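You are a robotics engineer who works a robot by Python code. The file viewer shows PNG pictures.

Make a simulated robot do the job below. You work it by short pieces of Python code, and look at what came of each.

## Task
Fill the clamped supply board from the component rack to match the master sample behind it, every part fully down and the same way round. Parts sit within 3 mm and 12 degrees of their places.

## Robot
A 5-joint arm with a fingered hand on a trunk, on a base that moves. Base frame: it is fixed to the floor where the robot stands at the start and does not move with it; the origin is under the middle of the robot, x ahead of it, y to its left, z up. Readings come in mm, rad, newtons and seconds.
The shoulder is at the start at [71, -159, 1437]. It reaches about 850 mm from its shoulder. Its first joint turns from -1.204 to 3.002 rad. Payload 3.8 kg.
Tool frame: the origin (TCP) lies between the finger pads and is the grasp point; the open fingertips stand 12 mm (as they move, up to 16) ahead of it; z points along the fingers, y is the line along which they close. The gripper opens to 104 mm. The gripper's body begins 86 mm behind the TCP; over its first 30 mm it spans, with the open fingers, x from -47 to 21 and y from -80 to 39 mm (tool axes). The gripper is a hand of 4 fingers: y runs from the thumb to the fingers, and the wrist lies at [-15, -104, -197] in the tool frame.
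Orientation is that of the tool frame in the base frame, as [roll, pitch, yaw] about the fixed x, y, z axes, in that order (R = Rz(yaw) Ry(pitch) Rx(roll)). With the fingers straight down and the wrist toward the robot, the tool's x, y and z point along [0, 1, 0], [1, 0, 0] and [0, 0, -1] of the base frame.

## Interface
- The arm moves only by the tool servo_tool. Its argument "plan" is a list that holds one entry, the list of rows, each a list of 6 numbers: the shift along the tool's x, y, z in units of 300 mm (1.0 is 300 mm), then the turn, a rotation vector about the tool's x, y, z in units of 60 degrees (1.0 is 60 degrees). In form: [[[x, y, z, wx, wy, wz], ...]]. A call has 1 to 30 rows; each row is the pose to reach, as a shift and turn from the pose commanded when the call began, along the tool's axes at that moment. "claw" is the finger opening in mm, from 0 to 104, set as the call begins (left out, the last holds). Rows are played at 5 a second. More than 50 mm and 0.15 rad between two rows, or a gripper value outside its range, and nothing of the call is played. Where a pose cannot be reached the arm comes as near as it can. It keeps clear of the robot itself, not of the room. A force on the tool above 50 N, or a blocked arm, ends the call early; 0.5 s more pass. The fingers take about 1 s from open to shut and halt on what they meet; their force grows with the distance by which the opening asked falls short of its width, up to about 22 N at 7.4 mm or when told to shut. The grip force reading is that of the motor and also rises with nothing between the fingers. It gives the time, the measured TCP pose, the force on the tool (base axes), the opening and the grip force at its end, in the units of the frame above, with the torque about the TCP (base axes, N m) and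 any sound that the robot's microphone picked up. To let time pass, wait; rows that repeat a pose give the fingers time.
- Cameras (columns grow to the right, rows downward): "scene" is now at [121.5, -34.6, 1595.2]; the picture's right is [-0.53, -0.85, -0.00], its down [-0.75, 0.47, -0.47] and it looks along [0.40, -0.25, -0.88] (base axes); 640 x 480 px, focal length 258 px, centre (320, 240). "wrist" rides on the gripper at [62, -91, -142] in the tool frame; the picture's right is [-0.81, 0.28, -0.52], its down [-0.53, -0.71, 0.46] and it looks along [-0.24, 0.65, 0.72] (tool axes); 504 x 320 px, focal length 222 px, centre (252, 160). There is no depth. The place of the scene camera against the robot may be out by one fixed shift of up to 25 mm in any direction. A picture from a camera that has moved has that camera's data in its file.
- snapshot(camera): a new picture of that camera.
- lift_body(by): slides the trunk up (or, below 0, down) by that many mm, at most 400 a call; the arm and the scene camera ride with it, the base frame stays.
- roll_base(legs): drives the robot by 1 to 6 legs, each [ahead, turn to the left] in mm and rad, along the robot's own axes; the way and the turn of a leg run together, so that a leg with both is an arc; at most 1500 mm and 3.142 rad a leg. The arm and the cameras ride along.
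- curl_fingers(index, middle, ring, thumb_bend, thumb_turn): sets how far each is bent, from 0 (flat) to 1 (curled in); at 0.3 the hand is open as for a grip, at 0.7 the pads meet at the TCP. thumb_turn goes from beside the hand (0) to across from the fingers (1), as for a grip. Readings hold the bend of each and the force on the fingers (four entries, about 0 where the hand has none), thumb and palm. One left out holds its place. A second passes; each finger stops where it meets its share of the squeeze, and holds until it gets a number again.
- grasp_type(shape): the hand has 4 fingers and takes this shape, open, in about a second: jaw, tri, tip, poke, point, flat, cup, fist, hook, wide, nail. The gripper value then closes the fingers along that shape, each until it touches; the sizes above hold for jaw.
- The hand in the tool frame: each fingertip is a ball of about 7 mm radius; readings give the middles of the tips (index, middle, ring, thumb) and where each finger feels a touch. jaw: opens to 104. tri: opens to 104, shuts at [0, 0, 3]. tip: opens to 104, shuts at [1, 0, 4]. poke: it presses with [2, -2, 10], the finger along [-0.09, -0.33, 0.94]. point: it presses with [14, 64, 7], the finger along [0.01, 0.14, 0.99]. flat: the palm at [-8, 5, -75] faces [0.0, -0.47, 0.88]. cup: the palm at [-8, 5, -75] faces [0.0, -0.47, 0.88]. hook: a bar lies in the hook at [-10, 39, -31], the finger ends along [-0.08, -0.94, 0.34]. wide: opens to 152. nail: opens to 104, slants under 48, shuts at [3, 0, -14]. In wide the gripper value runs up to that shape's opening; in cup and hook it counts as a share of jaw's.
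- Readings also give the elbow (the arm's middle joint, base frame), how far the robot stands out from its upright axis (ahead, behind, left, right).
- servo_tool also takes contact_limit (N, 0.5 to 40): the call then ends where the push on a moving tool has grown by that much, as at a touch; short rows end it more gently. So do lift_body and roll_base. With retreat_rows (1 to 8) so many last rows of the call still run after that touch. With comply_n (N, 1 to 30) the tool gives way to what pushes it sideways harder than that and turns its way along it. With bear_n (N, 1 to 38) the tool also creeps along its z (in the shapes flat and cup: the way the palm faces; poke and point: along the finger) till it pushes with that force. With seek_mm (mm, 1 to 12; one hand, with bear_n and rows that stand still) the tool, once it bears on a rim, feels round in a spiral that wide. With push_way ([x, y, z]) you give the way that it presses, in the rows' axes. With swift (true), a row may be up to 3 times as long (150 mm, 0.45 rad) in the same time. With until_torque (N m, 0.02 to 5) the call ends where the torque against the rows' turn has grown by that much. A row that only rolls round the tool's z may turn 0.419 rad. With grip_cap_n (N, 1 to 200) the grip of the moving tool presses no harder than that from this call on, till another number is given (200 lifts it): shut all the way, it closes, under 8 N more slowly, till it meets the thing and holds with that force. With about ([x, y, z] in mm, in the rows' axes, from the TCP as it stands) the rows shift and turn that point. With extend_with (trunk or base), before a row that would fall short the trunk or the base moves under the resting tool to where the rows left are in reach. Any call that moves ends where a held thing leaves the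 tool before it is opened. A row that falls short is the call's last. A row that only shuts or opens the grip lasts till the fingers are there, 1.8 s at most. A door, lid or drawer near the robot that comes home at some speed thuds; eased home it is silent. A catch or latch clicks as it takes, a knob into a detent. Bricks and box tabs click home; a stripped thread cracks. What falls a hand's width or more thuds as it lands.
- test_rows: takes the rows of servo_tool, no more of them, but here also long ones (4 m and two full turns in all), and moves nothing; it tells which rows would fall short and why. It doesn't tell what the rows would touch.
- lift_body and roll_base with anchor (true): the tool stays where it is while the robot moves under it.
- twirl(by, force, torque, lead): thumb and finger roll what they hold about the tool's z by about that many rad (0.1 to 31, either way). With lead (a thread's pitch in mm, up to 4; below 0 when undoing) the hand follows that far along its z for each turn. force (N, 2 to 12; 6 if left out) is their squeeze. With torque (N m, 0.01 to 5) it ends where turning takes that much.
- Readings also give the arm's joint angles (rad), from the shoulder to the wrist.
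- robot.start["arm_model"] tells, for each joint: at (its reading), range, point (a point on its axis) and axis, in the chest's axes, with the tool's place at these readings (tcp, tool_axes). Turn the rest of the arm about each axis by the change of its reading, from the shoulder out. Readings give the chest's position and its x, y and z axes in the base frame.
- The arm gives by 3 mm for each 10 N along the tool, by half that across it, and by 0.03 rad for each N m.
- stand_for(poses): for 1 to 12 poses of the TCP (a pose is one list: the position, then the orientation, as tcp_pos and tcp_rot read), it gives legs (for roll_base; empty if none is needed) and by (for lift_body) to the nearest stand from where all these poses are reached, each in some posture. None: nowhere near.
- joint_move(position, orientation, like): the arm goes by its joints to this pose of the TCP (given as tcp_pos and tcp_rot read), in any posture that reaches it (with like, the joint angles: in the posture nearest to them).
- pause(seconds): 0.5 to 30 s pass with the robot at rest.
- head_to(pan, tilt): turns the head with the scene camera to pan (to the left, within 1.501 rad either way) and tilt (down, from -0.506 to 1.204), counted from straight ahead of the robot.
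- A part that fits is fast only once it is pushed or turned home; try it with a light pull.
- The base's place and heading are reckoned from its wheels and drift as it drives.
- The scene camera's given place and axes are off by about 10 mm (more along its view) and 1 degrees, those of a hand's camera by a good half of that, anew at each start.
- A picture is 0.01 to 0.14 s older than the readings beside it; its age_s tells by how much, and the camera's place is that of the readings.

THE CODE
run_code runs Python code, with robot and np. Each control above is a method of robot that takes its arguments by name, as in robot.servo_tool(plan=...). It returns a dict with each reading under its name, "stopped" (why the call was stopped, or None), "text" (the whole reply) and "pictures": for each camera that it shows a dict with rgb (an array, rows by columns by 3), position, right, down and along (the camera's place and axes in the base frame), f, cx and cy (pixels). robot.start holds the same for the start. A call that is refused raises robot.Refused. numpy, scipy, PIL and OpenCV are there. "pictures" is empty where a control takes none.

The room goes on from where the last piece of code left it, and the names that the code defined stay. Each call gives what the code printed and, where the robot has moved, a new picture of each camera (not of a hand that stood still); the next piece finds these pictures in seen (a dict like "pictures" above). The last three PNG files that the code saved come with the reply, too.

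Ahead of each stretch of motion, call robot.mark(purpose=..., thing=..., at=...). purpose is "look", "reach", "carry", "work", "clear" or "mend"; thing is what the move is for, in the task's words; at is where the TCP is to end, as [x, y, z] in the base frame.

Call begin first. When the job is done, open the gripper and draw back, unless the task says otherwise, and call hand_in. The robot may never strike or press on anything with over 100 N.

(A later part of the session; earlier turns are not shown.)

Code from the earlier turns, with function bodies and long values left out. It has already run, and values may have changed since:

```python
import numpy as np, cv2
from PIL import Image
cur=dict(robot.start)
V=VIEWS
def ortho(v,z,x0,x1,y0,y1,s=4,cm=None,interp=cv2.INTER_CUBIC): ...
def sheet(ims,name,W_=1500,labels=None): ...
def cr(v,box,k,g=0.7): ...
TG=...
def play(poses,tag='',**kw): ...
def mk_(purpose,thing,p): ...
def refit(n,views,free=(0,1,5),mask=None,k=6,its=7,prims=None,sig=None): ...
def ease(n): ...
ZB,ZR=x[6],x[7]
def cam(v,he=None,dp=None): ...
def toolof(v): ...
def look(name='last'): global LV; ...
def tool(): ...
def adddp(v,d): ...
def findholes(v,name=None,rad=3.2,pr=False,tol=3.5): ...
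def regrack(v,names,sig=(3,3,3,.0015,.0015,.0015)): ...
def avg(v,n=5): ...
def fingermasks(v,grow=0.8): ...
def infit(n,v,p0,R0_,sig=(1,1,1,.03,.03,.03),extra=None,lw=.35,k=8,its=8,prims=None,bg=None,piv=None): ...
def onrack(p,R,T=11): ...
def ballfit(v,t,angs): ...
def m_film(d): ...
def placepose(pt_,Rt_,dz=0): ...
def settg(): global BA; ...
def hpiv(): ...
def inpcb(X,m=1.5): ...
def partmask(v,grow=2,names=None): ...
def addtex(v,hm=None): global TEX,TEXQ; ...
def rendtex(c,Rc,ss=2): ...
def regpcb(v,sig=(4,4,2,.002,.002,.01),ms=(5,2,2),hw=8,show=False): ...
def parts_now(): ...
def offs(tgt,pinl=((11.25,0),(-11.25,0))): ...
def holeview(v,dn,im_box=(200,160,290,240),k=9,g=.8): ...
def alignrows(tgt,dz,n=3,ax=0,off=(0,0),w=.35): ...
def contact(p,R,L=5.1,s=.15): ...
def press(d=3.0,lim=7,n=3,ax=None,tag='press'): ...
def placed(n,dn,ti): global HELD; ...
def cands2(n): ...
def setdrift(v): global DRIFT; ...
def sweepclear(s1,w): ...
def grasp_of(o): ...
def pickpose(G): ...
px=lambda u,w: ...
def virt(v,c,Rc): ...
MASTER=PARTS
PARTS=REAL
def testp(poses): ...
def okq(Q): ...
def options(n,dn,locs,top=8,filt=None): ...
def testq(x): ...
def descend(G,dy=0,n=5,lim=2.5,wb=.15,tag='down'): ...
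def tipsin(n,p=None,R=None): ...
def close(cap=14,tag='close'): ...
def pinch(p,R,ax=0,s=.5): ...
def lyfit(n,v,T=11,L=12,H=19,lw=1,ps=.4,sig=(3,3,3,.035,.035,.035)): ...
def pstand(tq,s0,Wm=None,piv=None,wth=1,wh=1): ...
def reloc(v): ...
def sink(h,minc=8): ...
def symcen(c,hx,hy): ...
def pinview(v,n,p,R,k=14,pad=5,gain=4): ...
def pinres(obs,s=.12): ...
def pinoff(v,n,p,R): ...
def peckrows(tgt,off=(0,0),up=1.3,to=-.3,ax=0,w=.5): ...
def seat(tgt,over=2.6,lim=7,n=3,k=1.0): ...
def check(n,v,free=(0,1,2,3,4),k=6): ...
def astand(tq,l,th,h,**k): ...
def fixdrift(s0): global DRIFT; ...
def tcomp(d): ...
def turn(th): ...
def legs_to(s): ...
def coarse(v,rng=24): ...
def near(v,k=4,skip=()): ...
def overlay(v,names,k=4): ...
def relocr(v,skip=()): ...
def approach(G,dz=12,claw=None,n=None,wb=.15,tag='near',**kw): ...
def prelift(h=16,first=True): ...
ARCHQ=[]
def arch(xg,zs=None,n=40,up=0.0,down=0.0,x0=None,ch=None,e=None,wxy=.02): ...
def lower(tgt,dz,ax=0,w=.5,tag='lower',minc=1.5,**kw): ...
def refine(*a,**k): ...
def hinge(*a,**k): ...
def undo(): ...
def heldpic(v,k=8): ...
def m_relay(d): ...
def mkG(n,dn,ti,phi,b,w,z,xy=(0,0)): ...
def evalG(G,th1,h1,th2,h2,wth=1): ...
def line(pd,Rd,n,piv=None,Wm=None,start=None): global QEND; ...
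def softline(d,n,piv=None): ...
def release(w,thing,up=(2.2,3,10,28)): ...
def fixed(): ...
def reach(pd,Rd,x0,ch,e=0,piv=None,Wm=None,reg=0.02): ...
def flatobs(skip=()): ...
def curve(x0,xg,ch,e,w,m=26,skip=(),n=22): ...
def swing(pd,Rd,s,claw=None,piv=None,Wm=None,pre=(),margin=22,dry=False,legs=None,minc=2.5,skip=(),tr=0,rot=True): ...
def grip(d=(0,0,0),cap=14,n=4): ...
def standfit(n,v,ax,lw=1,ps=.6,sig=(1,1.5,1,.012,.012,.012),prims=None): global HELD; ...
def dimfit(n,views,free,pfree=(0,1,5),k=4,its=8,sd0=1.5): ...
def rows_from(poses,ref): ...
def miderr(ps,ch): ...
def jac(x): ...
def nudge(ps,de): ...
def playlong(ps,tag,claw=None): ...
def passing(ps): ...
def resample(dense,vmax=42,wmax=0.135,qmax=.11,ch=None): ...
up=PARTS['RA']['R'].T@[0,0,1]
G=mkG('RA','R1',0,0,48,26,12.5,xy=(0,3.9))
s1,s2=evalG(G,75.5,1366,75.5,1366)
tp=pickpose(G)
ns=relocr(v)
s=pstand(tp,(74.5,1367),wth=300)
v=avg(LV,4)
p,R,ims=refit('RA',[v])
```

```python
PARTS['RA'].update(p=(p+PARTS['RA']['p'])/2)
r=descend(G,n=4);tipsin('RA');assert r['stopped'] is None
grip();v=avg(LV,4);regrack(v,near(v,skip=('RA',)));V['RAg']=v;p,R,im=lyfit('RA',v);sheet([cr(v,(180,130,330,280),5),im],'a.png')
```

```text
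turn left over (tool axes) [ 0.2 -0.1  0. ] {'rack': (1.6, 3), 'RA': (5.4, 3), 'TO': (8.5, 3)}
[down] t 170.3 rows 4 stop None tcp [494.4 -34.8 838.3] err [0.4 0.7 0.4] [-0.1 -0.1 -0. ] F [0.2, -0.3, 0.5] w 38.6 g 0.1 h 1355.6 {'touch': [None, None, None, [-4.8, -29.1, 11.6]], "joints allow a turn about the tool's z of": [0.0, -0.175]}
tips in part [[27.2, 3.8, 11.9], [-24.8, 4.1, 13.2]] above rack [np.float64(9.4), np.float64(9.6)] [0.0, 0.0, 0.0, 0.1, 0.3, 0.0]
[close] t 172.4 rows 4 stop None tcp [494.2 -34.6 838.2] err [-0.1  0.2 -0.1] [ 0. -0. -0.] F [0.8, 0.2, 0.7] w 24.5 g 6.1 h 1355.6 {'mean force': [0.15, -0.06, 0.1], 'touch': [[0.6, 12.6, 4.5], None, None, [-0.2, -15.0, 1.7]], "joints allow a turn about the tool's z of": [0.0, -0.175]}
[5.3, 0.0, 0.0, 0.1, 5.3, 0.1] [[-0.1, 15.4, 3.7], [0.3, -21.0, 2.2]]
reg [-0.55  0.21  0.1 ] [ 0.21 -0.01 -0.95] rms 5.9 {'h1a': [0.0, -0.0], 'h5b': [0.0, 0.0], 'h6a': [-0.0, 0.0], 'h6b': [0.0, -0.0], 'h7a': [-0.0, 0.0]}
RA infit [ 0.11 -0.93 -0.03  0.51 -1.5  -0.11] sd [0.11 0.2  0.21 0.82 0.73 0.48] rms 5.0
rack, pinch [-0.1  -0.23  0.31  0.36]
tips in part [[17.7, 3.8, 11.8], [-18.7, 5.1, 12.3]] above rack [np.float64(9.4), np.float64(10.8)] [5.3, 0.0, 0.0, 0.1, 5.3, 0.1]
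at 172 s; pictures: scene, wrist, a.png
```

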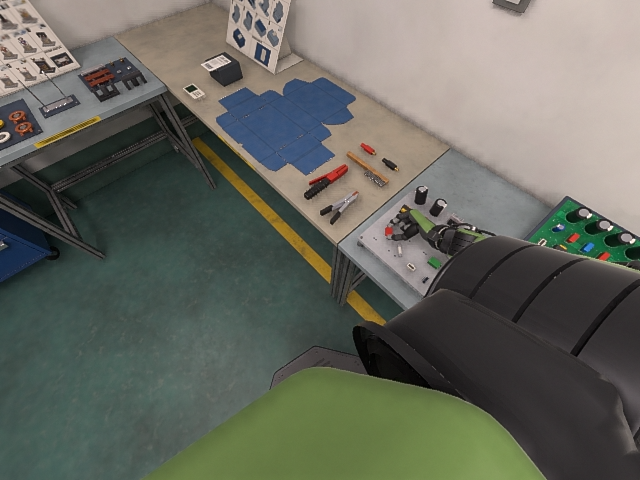

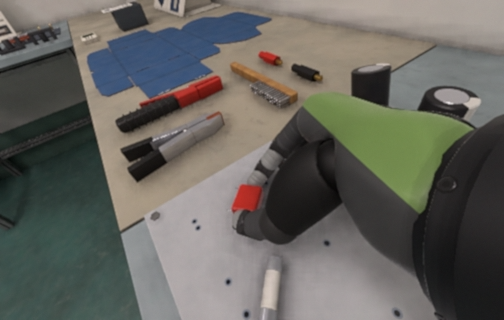

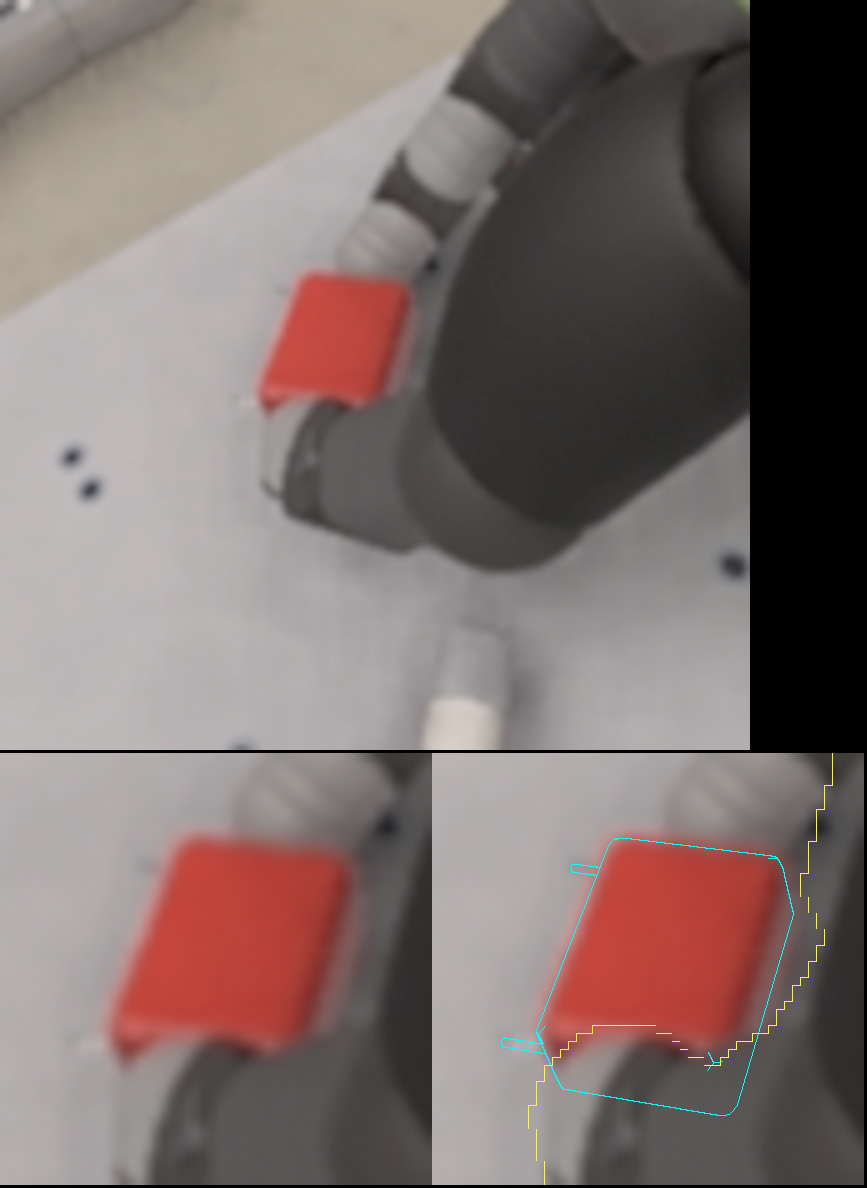

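```python
HELD=dict(n='RA',p=p,R=R);tgt=TG['R1'][0];tq=placepose(*tgt,3);s2=pstand(tq,(74.5,1356),piv=hpiv(),wth=300)
th=placepose(*tgt,32);pre=prelift(18);swing(*th,s2,piv=hpiv(),pre=pre,rot=False,dry=True);print(np.round(ARCHQ[::6],2))
```

```text
stand (-23,-245,74.5,1357) [-1.04  0.81  1.63 -1.39  1.64] [-0. -0.  0.]
swing raise 0 q [-1.12  0.87  1.74 -1.48  1.71] sweep {'pcb': (25.2, 0), 'FB': (30.7, 0), 'table': (35.2, 0)} path {'rack': (22.9, 0), 'pcb': (25.0, 57), 'FU': (25.6, 11)} rows 21
[[-0.72  1.02  1.56  0.04  1.96]
 [-0.81  1.18  1.82 -0.37  1.9 ]
 [-0.89  1.26  2.   -0.73  1.83]
 [-0.97  1.28  2.12 -1.01  1.76]
 [-1.03  1.26  2.19 -1.24  1.71]
 [-1.07  1.21  2.2  -1.4   1.68]
 [-1.1   1.15  2.18 -1.5   1.67]
 [-1.12  1.08  2.12 -1.55  1.68]
 [-1.12  1.01  2.02 -1.55  1.69]
 [-1.12  0.93  1.89 -1.52  1.71]]
at 172 s; pictures: none, as the robot has not moved
```

```python
print([round(jac(x),3) for x in ARCHQ[::6]])
for x in [(-0.7,0.99,1.7,-0.43,0.65),(-0.85,1.16,1.56,0.02,0.64),(-0.91,1.18,1.48,0.22,0.64),(-0.95,1.19,1.39,0.4,0.62),(-1.01,1.22,1.07,.83,.48),(-1.05,1.1,.75,1.31,.34)]:print(round(jac(np.array(x)),3),end=' ')
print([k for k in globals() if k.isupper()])
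```

```text
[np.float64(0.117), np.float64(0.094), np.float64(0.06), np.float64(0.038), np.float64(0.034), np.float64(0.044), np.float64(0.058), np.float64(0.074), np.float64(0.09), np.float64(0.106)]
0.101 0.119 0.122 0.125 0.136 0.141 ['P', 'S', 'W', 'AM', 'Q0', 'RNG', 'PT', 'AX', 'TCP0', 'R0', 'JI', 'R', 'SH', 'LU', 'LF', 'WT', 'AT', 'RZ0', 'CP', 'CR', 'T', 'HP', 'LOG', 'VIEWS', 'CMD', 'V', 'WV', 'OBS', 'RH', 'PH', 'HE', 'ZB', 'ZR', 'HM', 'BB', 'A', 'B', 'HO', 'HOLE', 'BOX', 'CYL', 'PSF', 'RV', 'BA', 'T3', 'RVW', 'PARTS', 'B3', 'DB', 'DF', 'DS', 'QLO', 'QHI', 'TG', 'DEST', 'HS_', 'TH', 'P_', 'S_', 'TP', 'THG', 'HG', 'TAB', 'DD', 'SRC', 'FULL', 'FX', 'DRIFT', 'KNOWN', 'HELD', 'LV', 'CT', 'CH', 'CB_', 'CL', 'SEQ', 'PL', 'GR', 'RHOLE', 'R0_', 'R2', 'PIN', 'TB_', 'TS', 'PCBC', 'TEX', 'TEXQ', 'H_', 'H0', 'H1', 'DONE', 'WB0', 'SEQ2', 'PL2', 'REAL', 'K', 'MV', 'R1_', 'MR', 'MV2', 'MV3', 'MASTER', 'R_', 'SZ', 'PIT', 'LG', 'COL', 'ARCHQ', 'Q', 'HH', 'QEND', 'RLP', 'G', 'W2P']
at 172 s; pictures: none, as the robot has not moved
```

```python
src=open('exe8.py').read();i=src.index('def curve');j=src.index('def playlong')
s_=src[i:j].replace("np.diff(Q,axis=0).ravel()*40,a*2]","np.diff(Q,axis=0).ravel()*40,a*2,np.maximum(smin-np.array([jac(x) for x in Q[::2]]),0)*500]").replace("    def f(a):","    smin=min(.075,jac(x0),jac(xg))\n    def f(a):")
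exec(s_)
swing(*th,s2,piv=hpiv(),pre=pre,rot=False,dry=True);print(np.round(ARCHQ[::6],2),[round(float(jac(x)),3) for x in ARCHQ[::6]])
```

```text
swing raise 0 q [-1.12  0.87  1.74 -1.48  1.71] sweep {'pcb': (25.2, 0), 'FB': (30.7, 0), 'table': (35.2, 0)} path {'rack': (23.5, 0), 'pcb': (25.0, 57), 'FU': (25.2, 15)} rows 23
[[-0.72  1.02  1.56  0.04  1.96]
 [-0.68  1.07  1.76 -0.41  1.82]
 [-0.68  1.05  1.92 -0.83  1.68]
 [-0.71  1.02  2.04 -1.18  1.58]
 [-0.77  0.99  2.12 -1.43  1.51]
 [-0.85  0.99  2.16 -1.58  1.49]
 [-0.93  1.01  2.15 -1.64  1.52]
 [-1.01  1.04  2.1  -1.61  1.58]
 [-1.08  1.05  2.01 -1.55  1.65]
 [-1.12  1.    1.88 -1.48  1.71]] [0.117, 0.098, 0.072, 0.068, 0.075, 0.082, 0.084, 0.084, 0.086, 0.097]
at 172 s; pictures: none, as the robot has not moved
```

```python
mk_('carry','red film capacitor',placepose(*tgt)[0]);th=placepose(*tgt,26);swing(*th,s2,piv=hpiv(),pre=pre,rot=False)
v=avg(LV,5);reloc(v);V['RAp0']=v;offs(tgt);print(cur['finger forces'],cur['fingertips'])
im0=heldpic(v);im=refine(v,s=.5);offs(tgt)
sheet([holeview(v,'R1',(190,150,300,260),6),im0,im]+pinview(v,'RA',HELD['p'],HELD['R']),'a.png')
```

```text
swing raise 0 q [-1.12  0.86  1.72 -1.44  1.71] sweep {'pcb': (19.4, 0), 'FB': (29.1, 0), 'table': (29.4, 0)} path {'pcb': (19.2, 57), 'rack': (22.6, 0), 'FU': (24.0, 13)} rows 23
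[swing] t 177.6 rows 23 stop None tcp [ 481.7 -483.   836.5] err [-1.9 -1.3 -2.2] [ 0.3  0.3 -0.2] F [-0.3, 0.1, 0.2] w 24.4 g 6.5 h 1355.3 {'touch': [[1.0, 12.4, 3.9], None, None, [1.1, -15.0, 2.6]], "joints allow a turn about the tool's z of": [0.0, 0.0]}
regpcb [-0.66  0.94 -0.36] [ 0.7 -1.3  2. ] n 272 res 0.06
drift [0.2 3.6] 1.16 stand (-24,-245,74.7,1355)
leads vs holes (part axes) [[-2.3, 0.03, 17.27], [-2.28, -0.48, 16.73]] tilt/yaw [ 0.  -1.4  1.3]
[5.5, 0.1, 0.1, 0.0, 5.5, 0.0] [[1.1, 17.6, 4.4], [-7.1, -2.4, -58.9], [-26.5, -3.8, -65.8], [0.6, -21.3, 2.5]]
pins [(-0.9, -16.1), (1.4, -9.0)] RA infit [-0.31 -0.56 -0.07 -2.5   2.91 -3.36] sd [0.16 0.18 0.26 0.56 0.84 0.41] rms 6.5
leads vs holes (part axes) [[-2.86, 1.41, 17.23], [-2.76, -0.73, 16.94]] tilt/yaw [ 2.9 -0.6  5.5]
at 178 s; pictures: scene, wrist, a.png
```

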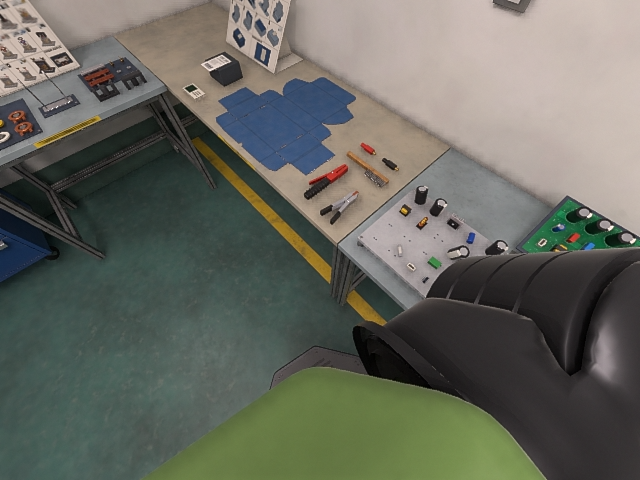

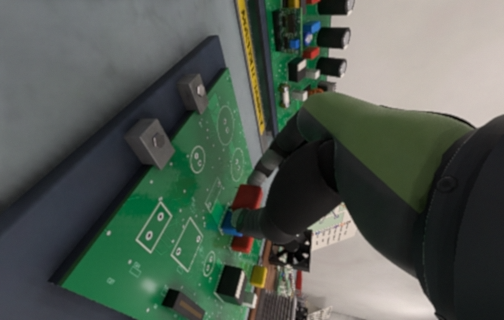

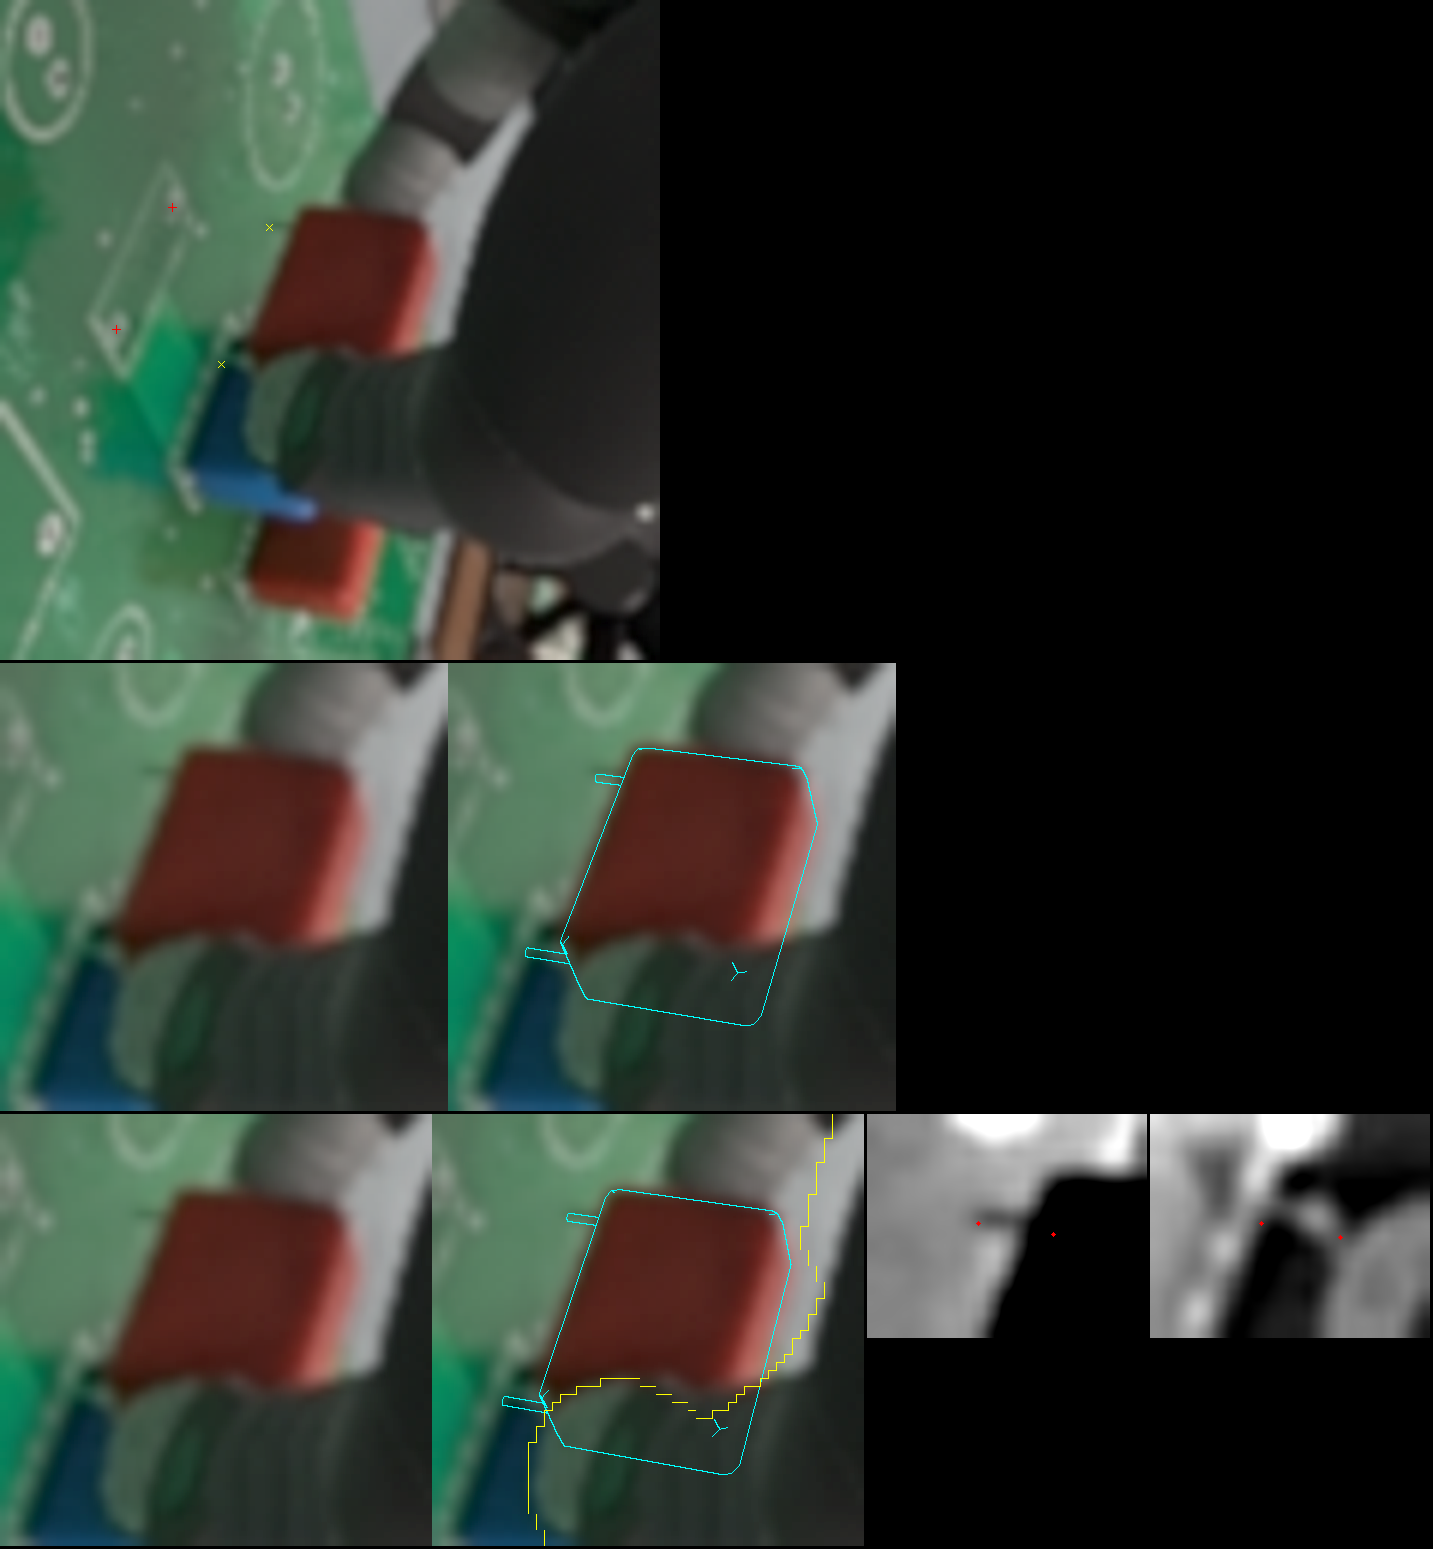

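```python
undo();r=lower(tgt,9.5);v=avg(LV,6);regpcb(v);setdrift(v);V['RAp']=v;offs(tgt);print(cur['fingertips'],pinoff(v,'RA',HELD['p'],HELD['R']))
sheet([holeview(v,'R1',(200,165,280,235),9),heldpic(v)]+pinview(v,'RA',HELD['p'],HELD['R']),'a.png')
```

```text
residual turn [-0.6 -0.8  0.3]
{'pcb': (4.3, 2), 'table': (14.3, 2), 'rack': (24.2, 2)}
[lower] t 178.7 rows 3 stop None tcp [ 483.4 -481.3  824.5] err [-0.7  0.4  0.9] [-0.  -0.1 -0. ] F [0.6, -0.3, -0.5] w 24.4 g 6.7 h 1355.3 {'touch': [[1.5, 12.1, 3.3], None, None, [0.8, -15.4, 1.6]], "joints allow a turn about the tool's z of": [0.0, -0.175]}
regpcb [ 0.65 -0.5   0.12] [ 0.2 -1.4  0.8] n 210 res 0.05
drift [0.5 2.6] 1.16 stand (-24,-246,74.7,1355)
leads vs holes (part axes) [[0.24, 0.04, 5.75], [0.25, -0.09, 5.38]] tilt/yaw [-0.6 -0.9  0.3]
[[1.1, 17.6, 4.4], [-7.1, -2.4, -58.9], [-26.5, -3.8, -65.8], [0.6, -21.3, 2.5]] [(array([11.25,  0.  , -3.3 ]), array([237.4 , 187.65]), array([-0.13,  0.99]), -0.9, -14.7), (array([-11.25,   0.  ,  -3.3 ]), array([228.83, 209.42]), array([-0.16,  0.99]), -1.0, -14.3)]
at 179 s; pictures: scene, wrist, a.png
```

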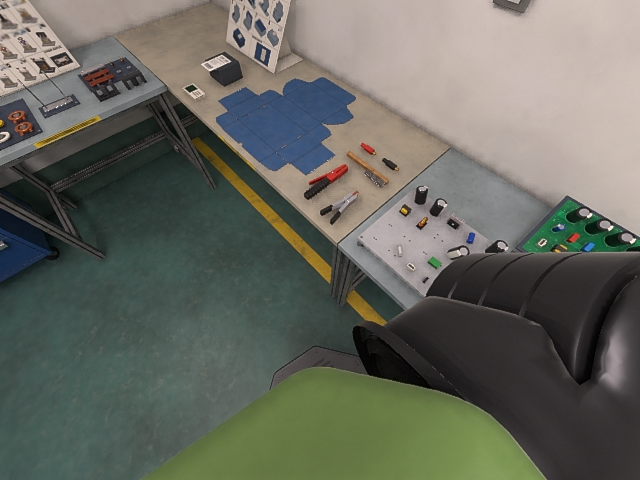

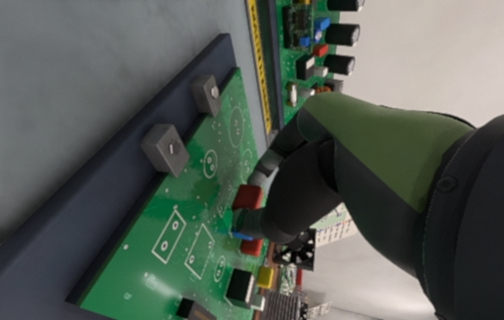

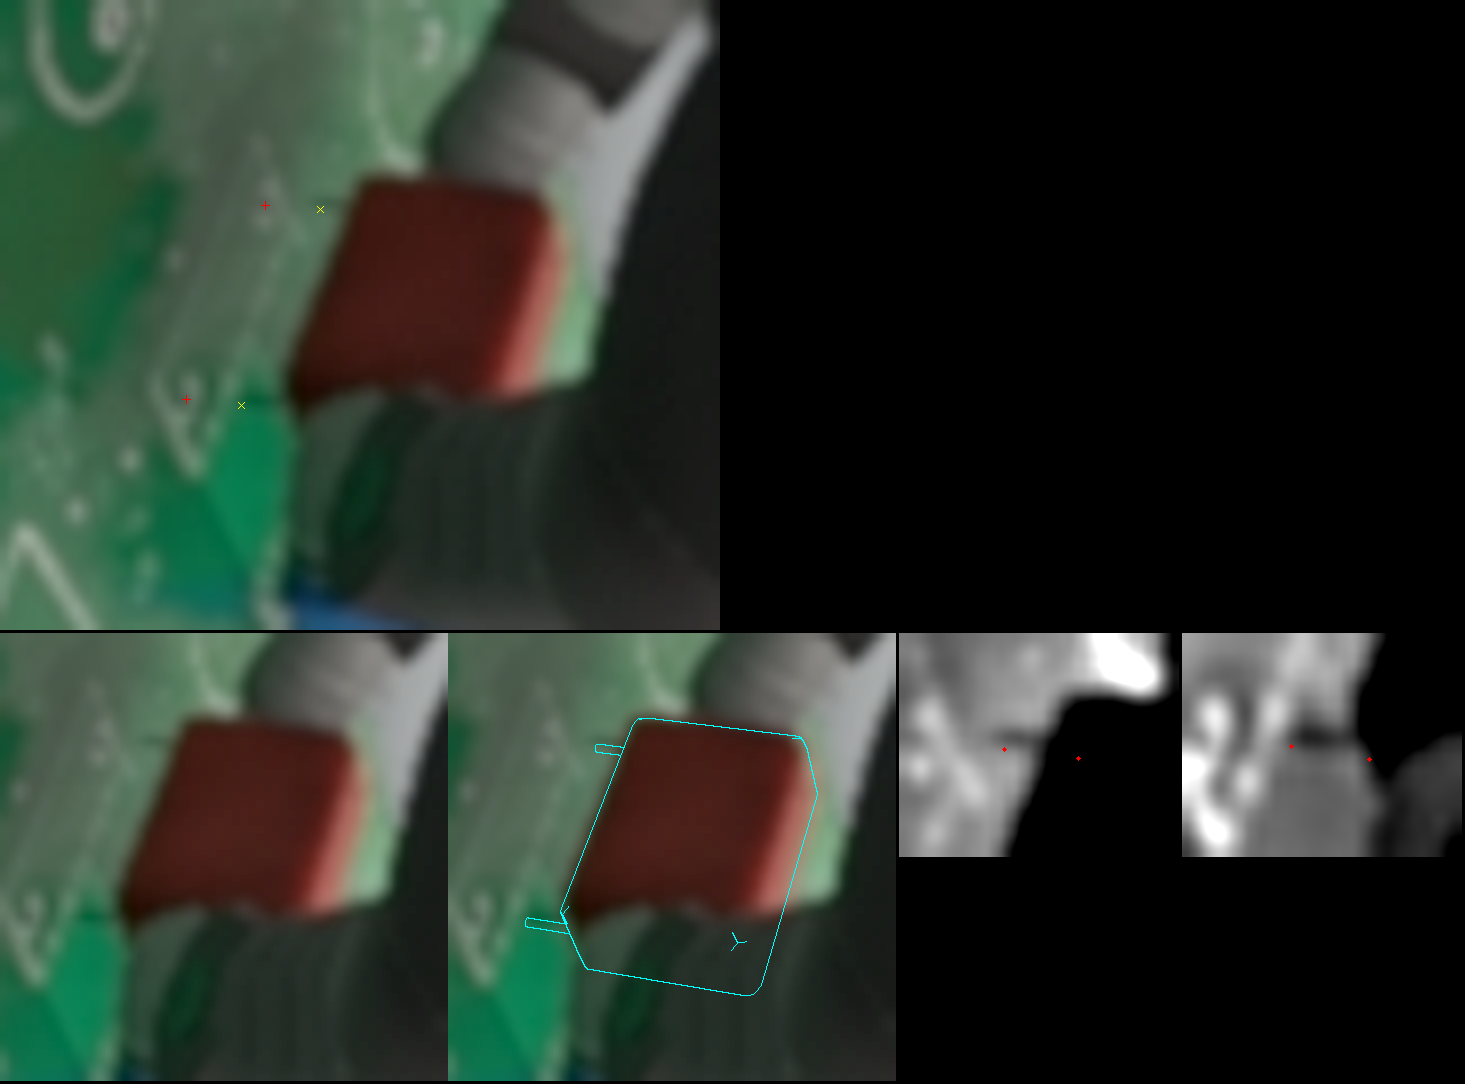

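```python
im=refine(v,s=.4,sr=.01,lw=1);offs(tgt);print(pinoff(v,'RA',HELD['p'],HELD['R']),pinch(HELD['p'],HELD['R'],0,1))
undo();im2=refine(v,s=.4,sr=.01,lw=.35);offs(tgt);print(pinch(HELD['p'],HELD['R'],0,1));sheet([im,im2],'a.png')
```

```text
pins [(-0.9, -14.7), (-1.0, -14.3)] RA infit [-0.19  0.4  -0.17  0.59  3.88  0.04] sd [0.13 0.15 0.22 0.42 0.65 0.31] rms 5.1
leads vs holes (part axes) [[0.5, 1.1, 5.68], [0.5, 1.13, 5.47]] tilt/yaw [ 3.3 -0.5 -0.1]
[(array([11.25,  0.  , -3.3 ]), array([237.09, 187.65]), array([-0.16,  0.99]), 0.0, -15.7), (array([-11.25,   0.  ,  -3.3 ]), array([228.56, 209.41]), array([-0.19,  0.98]), 0.0, -14.1)] [np.float64(0.19636606079226435)]
pins [(-0.9, -14.7), (-1.0, -14.3)] RA infit [-0.06  0.45 -0.17  0.73  2.93  0.27] sd [0.13 0.17 0.23 0.43 0.73 0.34] rms 3.6
leads vs holes (part axes) [[0.55, 0.86, 5.65], [0.55, 1.0, 5.42]] tilt/yaw [ 2.3 -0.6 -0.4]
[np.float64(0.14764829079958516)]
at 179 s; pictures: a.png
```

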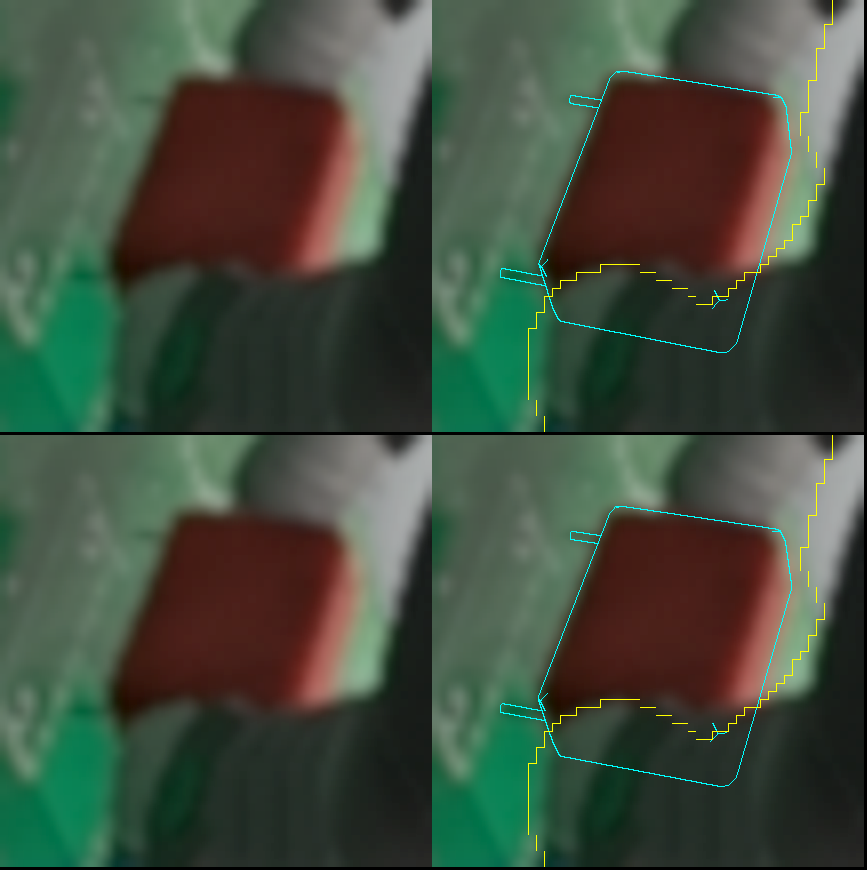

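```python
r=play(peckrows(tgt,up=1.8,ax=0,w=.5),'peck',contact_limit=3);v=avg(LV,4);regpcb(v);offs(tgt);print(cur['finger forces'])
sheet([holeview(v,'R1',(200,165,280,235),9),heldpic(v)],'a.png')
```

```text
residual turn [ 1.1  1.1 -0.4]
[peck] t 180.0 rows 5 stop None tcp [ 484.3 -482.6  815.2] err [ 0.2 -0.3  1.5] [-0.3 -0.1 -0.1] F [0.6, 0.1, 0.8] w 24.4 g 5.4 h 1355.3 {'touch': [[1.2, 11.9, 3.5], None, None, [0.5, -15.3, 3.0]], "joints allow a turn about the tool's z of": [0.0, 0.0]}
regpcb [ 0.33  0.17 -0.84] [-0.4 -0.2  0. ] n 143 res 0.06
leads vs holes (part axes) [[0.55, -0.31, -4.66], [0.55, -0.13, -4.28]] tilt/yaw [ 0.8  1.  -0.5]
[5.5, 0.1, 0.0, 0.0, 5.6, 0.1]
at 180 s; pictures: scene, wrist, a.png
```

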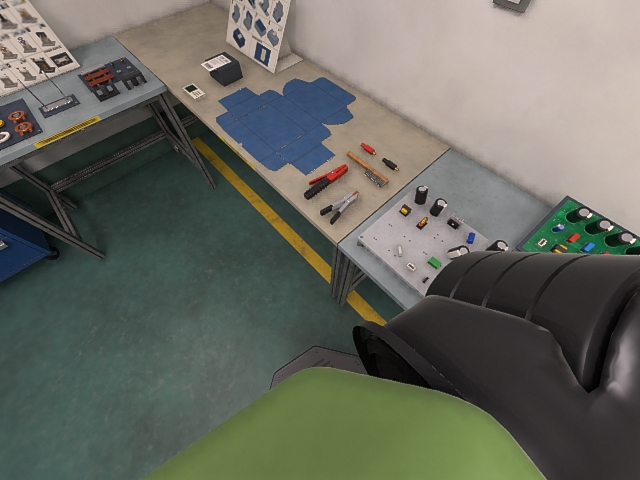

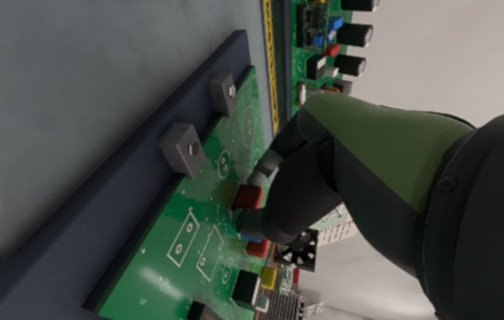

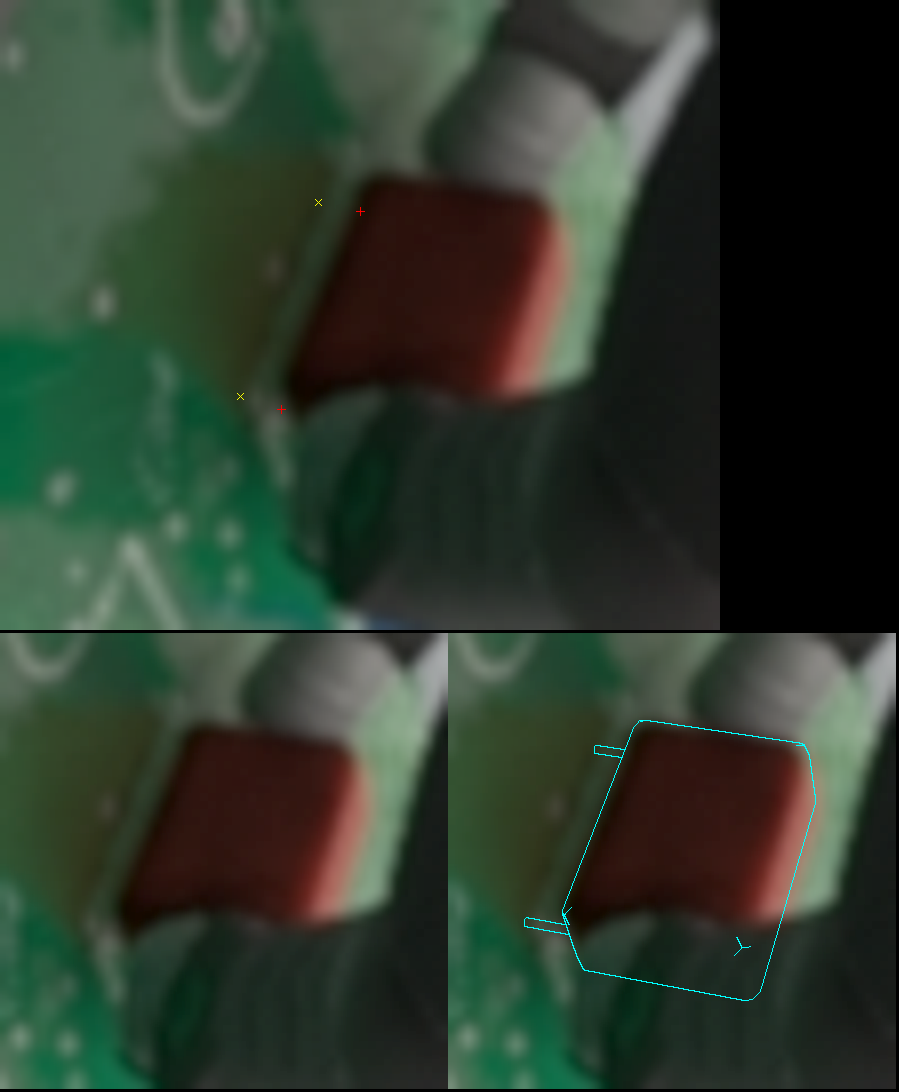

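```python
mk_('work','red film capacitor',tool()[0]-[0,0,2]);r=press(3.6,5);v=avg(LV,3);regpcb(v);offs(tgt);im=heldpic(v);print(cur['finger forces'])
sheet([im],'a.png')
```

```text
[press] t 181.3 rows 3 stop stopped in row 3: the force on the tool changed by as much as was asked; the commanded pose now lies on the row's line, as far along as the tool got tcp [ 484.  -482.2  814. ] err [-0.8  0.3  3.1] [-0.1 -0.   0.3] F [0.5, -0.6, 2.8] w 24.0 g 13.7 h 1354.3 {'touch': [[0.2, 11.2, 3.9], None, None, [-0.4, -15.5, 1.9]], "joints allow a turn about the tool's z of": [0.0, 0.0], 'stopped in row 3': "the force on the tool changed by as much as was asked; the commanded pose now lies on the row's line, as far along as the tool got"}
regpcb [ 0.6   0.38 -0.72] [-0.2  0.4 -0.7] n 136 res 0.06
leads vs holes (part axes) [[0.23, 0.26, -5.93], [0.23, 0.42, -5.47]] tilt/yaw [ 1.   1.2 -0.4]
[11.9, 0.0, 0.1, 0.0, 11.5, 0.0]
at 181 s; pictures: scene, wrist, a.png
```

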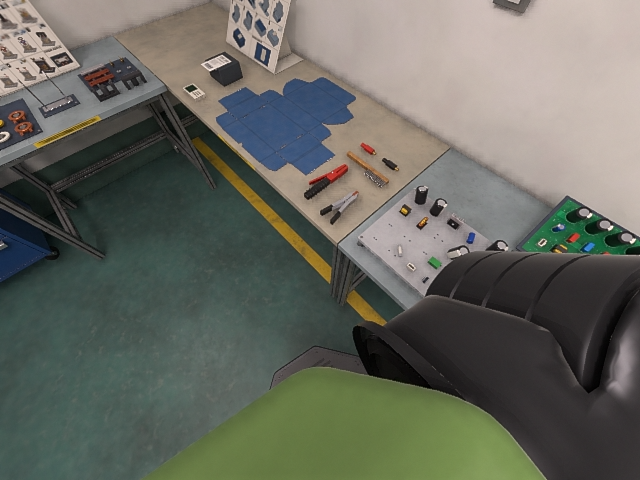

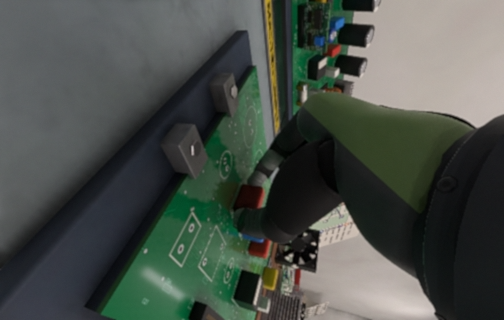

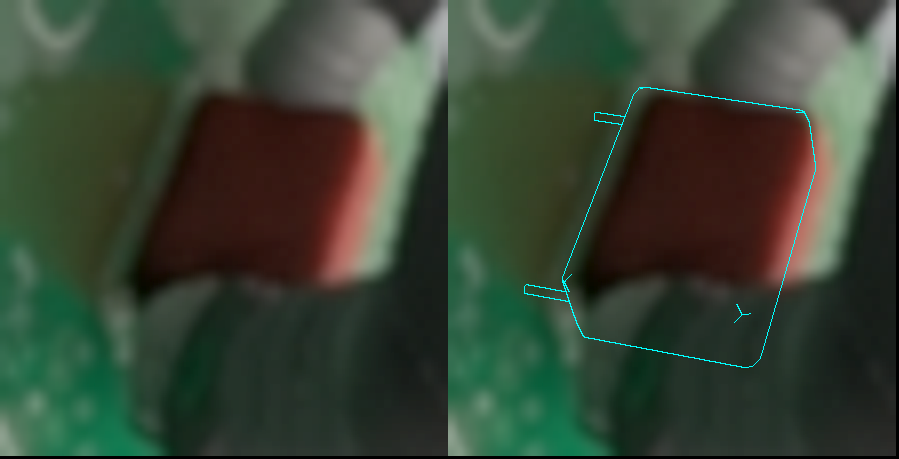

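```python
im=refine(v,s=1.2,sr=.02,use_pins=False,ps=.6);offs(tgt)
H_=HELD;HELD=None;PARTS['RA'].update(p=tgt[0].copy(),R=tgt[1].copy());ims=overlay(v,['RA','FB','RL'],9);refit('RA',[v],free=(0,2,4),sig=[1,.3,2,.05,.05,.05]);HELD=H_
sheet([im]+ims,'a.png')
```

```text
pins [] RA infit [-0.89  0.13 -0.85  0.32  2.63  0.03] sd [0.18 0.26 0.32 0.77 0.86 0.51] rms 4.9
leads vs holes (part axes) [[0.29, 1.03, -4.9], [0.3, 1.28, -4.34]] tilt/yaw [ 3.6  1.4 -0.7]
RA refit [0.27 1.08 2.26] sd [0.3  0.08 0.48] rms 4.8
at 181 s; pictures: a.png
```

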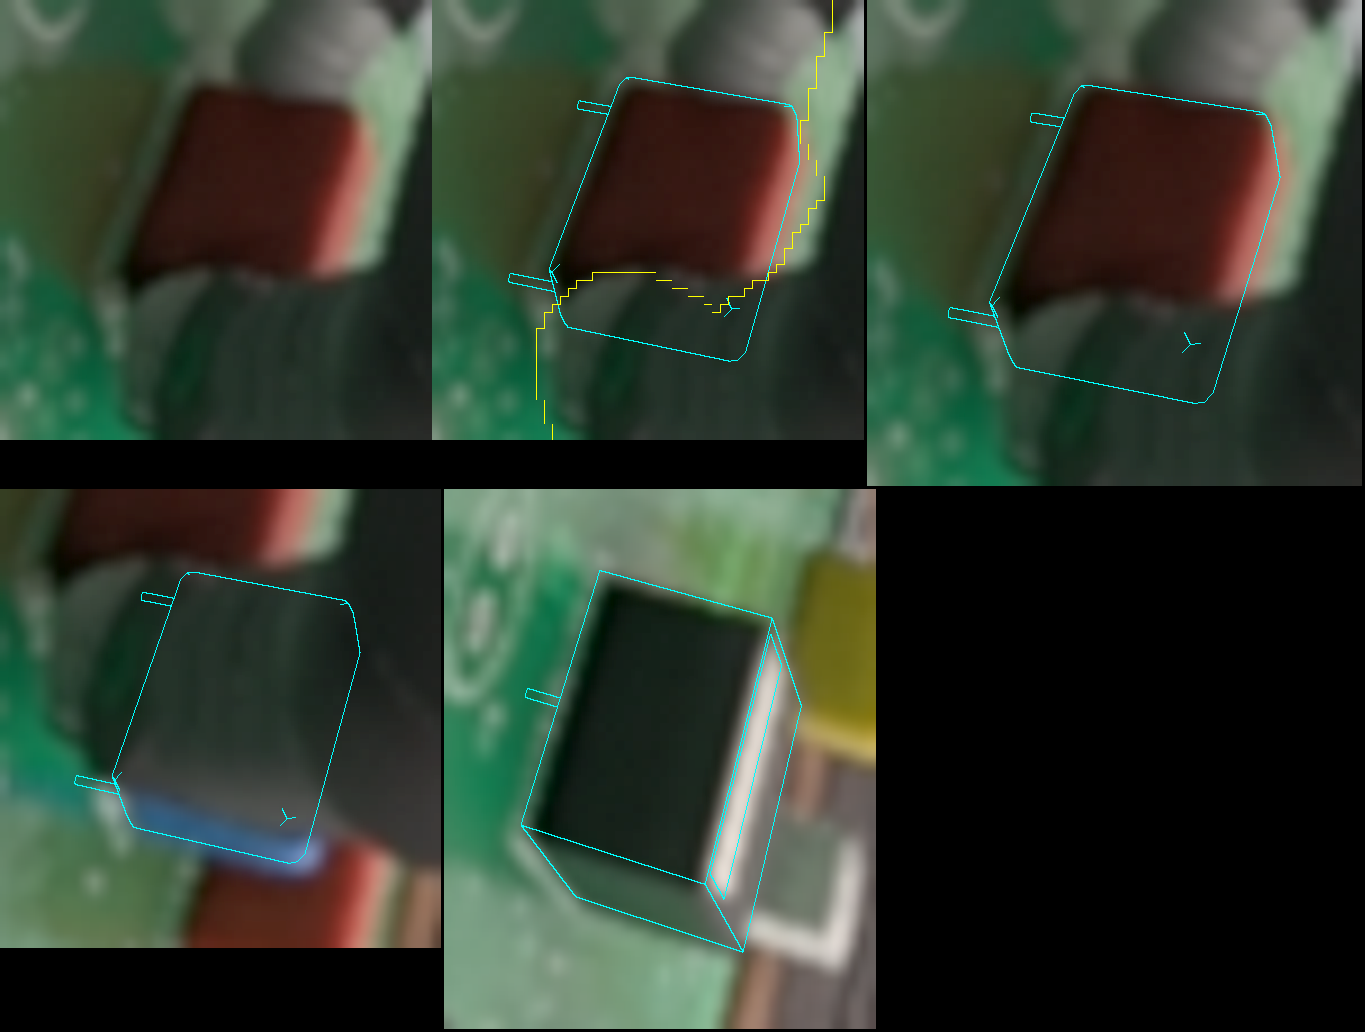

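```python
V['RAs']=v
print({k:round(MASTER[k]['p'][2],1) for k in MASTER})
ims=[]
for n,vs in (('FB',['RAp0','RAp','WAp0','RLp','WAc']),('RB',['RAp0','RAp','WAp0']),('FY',['WAp0','WAp','WAc','RLp']),('RL',['RAp0','RAp','WAp0','WAc','WAp']),('WA',['RAp0','RAp','WAc'])):
    p,R,i2=refit(n,[V[k] for k in vs],free=(0,1,2),sig=[1,1,2,.05,.05,.05],k=5);ims+=overlay(V[vs[0]],[n],7)+overlay(V[vs[-1]],[n],7)
sheet(ims,'a.png')
```

```text
{'C1': np.float64(800.0), 'C2': np.float64(800.0), 'C3': np.float64(800.0), 'C4': np.float64(800.0), 'HS': np.float64(800.0), 'EA': np.float64(800.0), 'EB': np.float64(800.0), 'R1': np.float64(799.5), 'R2': np.float64(800.8), 'FB': np.float64(800.0), 'FY': np.float64(800.0), 'W1': np.float64(800.0), 'W2': np.float64(800.6), 'TO': np.float64(800.0), 'TR': np.float64(800.0), 'CN': np.float64(800.6), 'RL': np.float64(800.1), 'TB': np.float64(798.3), 'KD': np.float64(802.2), 'FU': np.float64(811.2)}
FB refit [-1.03  0.26  1.05] sd [0.11 0.12 0.1 ] rms 7.6
RB refit [ 0.08 -0.56  0.63] sd [0.11 0.15 0.1 ] rms 7.1
FY refit [-0.41  0.    1.12] sd [0.19 0.06 0.17] rms 7.1
RL refit [-0.4  -0.14  0.11] sd [0.03 0.03 0.01] rms 5.8
WA refit [-0.18 -0.65  0.65] sd [0.06 0.07 0.03] rms 8.3
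at 181 s; pictures: a.png
```

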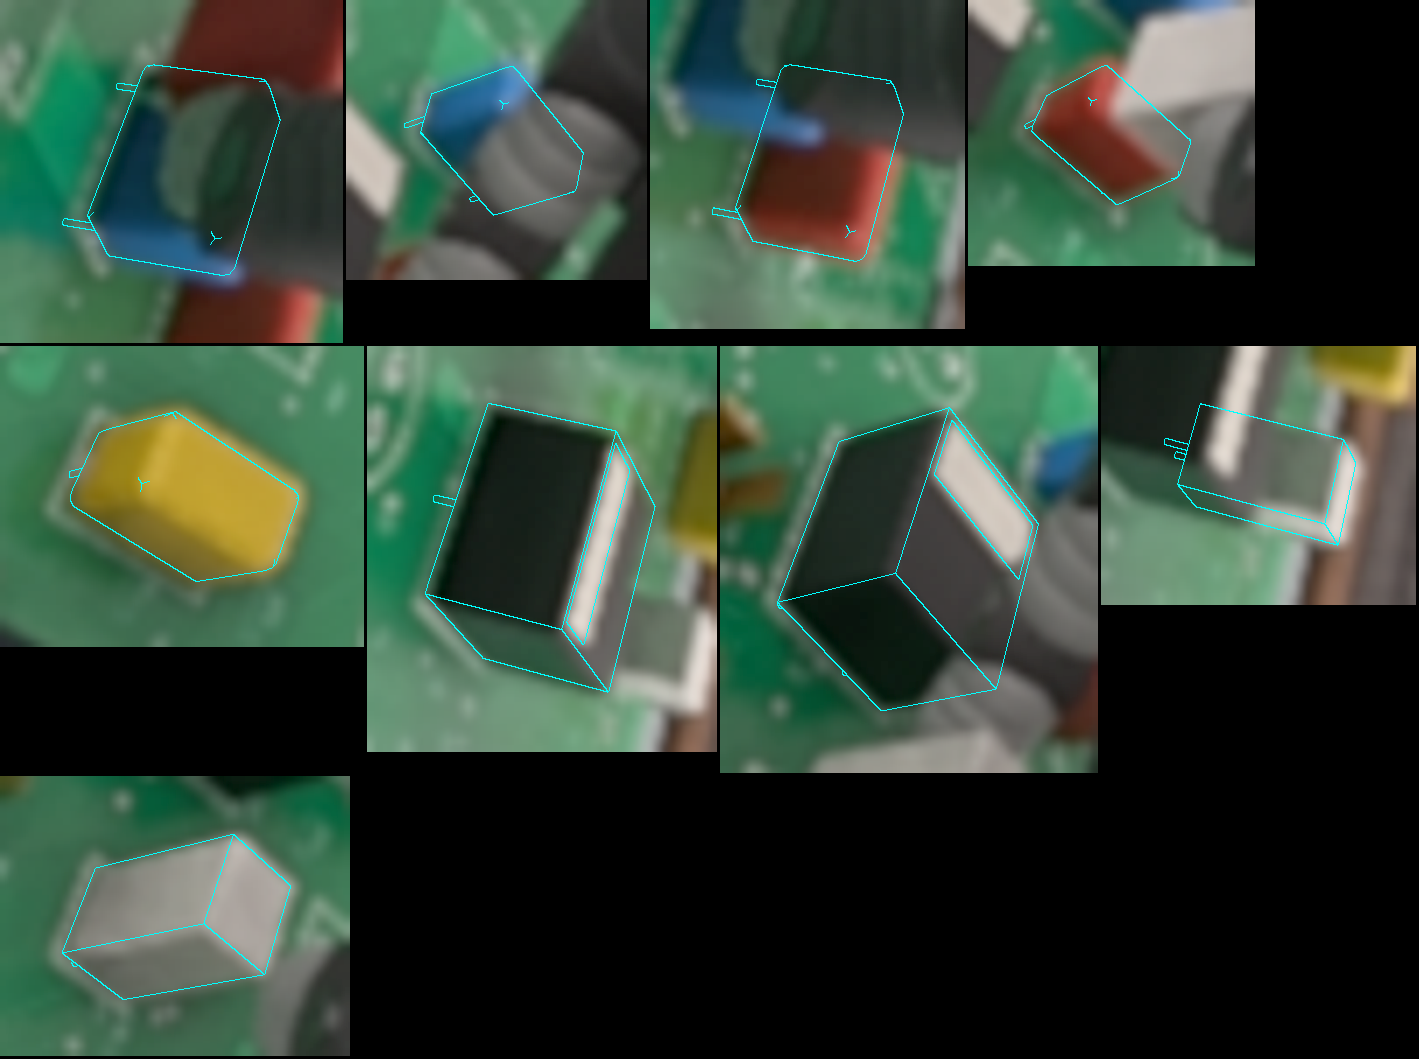

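```python
placed('RA','R1',0);release(36,'red film capacitor');v=avg(LV,4);regpcb(v);setdrift(v);V['RAc']=v
sheet(check('RA',v,k=8,free=(0,1,2))+overlay(v,['RA','FB'],8),'a.png')
k='RLh';sheet([cr(V[k],(0,0,504,320),2)]+overlay(V['FYh'],['WB','E1'],8)+overlay(V['r2'],['WB','E1'],8)+overlay(V['r3'],['WB','E1'],8),'b.png')
Image.fromarray(ortho(V['FYh'],ZR+8,405,500,-275,-180,8)).save('c.png')
```

```text
[release] t 182.7 rows 4 stop None tcp [ 484.7 -482.2  841.1] err [ 0.4 -0.4  0. ] [ 0.3 -0.2 -0.2] F [0.4, 0.2, -0.4] w 38.2 g 0.0 h 1353.9 {"joints allow a turn about the tool's z of": [0.0, 0.0]}
regpcb [ 0.05  0.9  -0.57] [ 0.  -0.2  1.2] n 231 res 0.06
drift [-0.8  3.1] 1.23 stand (-25,-246,74.7,1354)
RA refit [-0.35  0.13  1.08] sd [0.14 0.2  0.11] rms 6.1
at 183 s; pictures: scene, wrist, a.png, b.png, c.png
```

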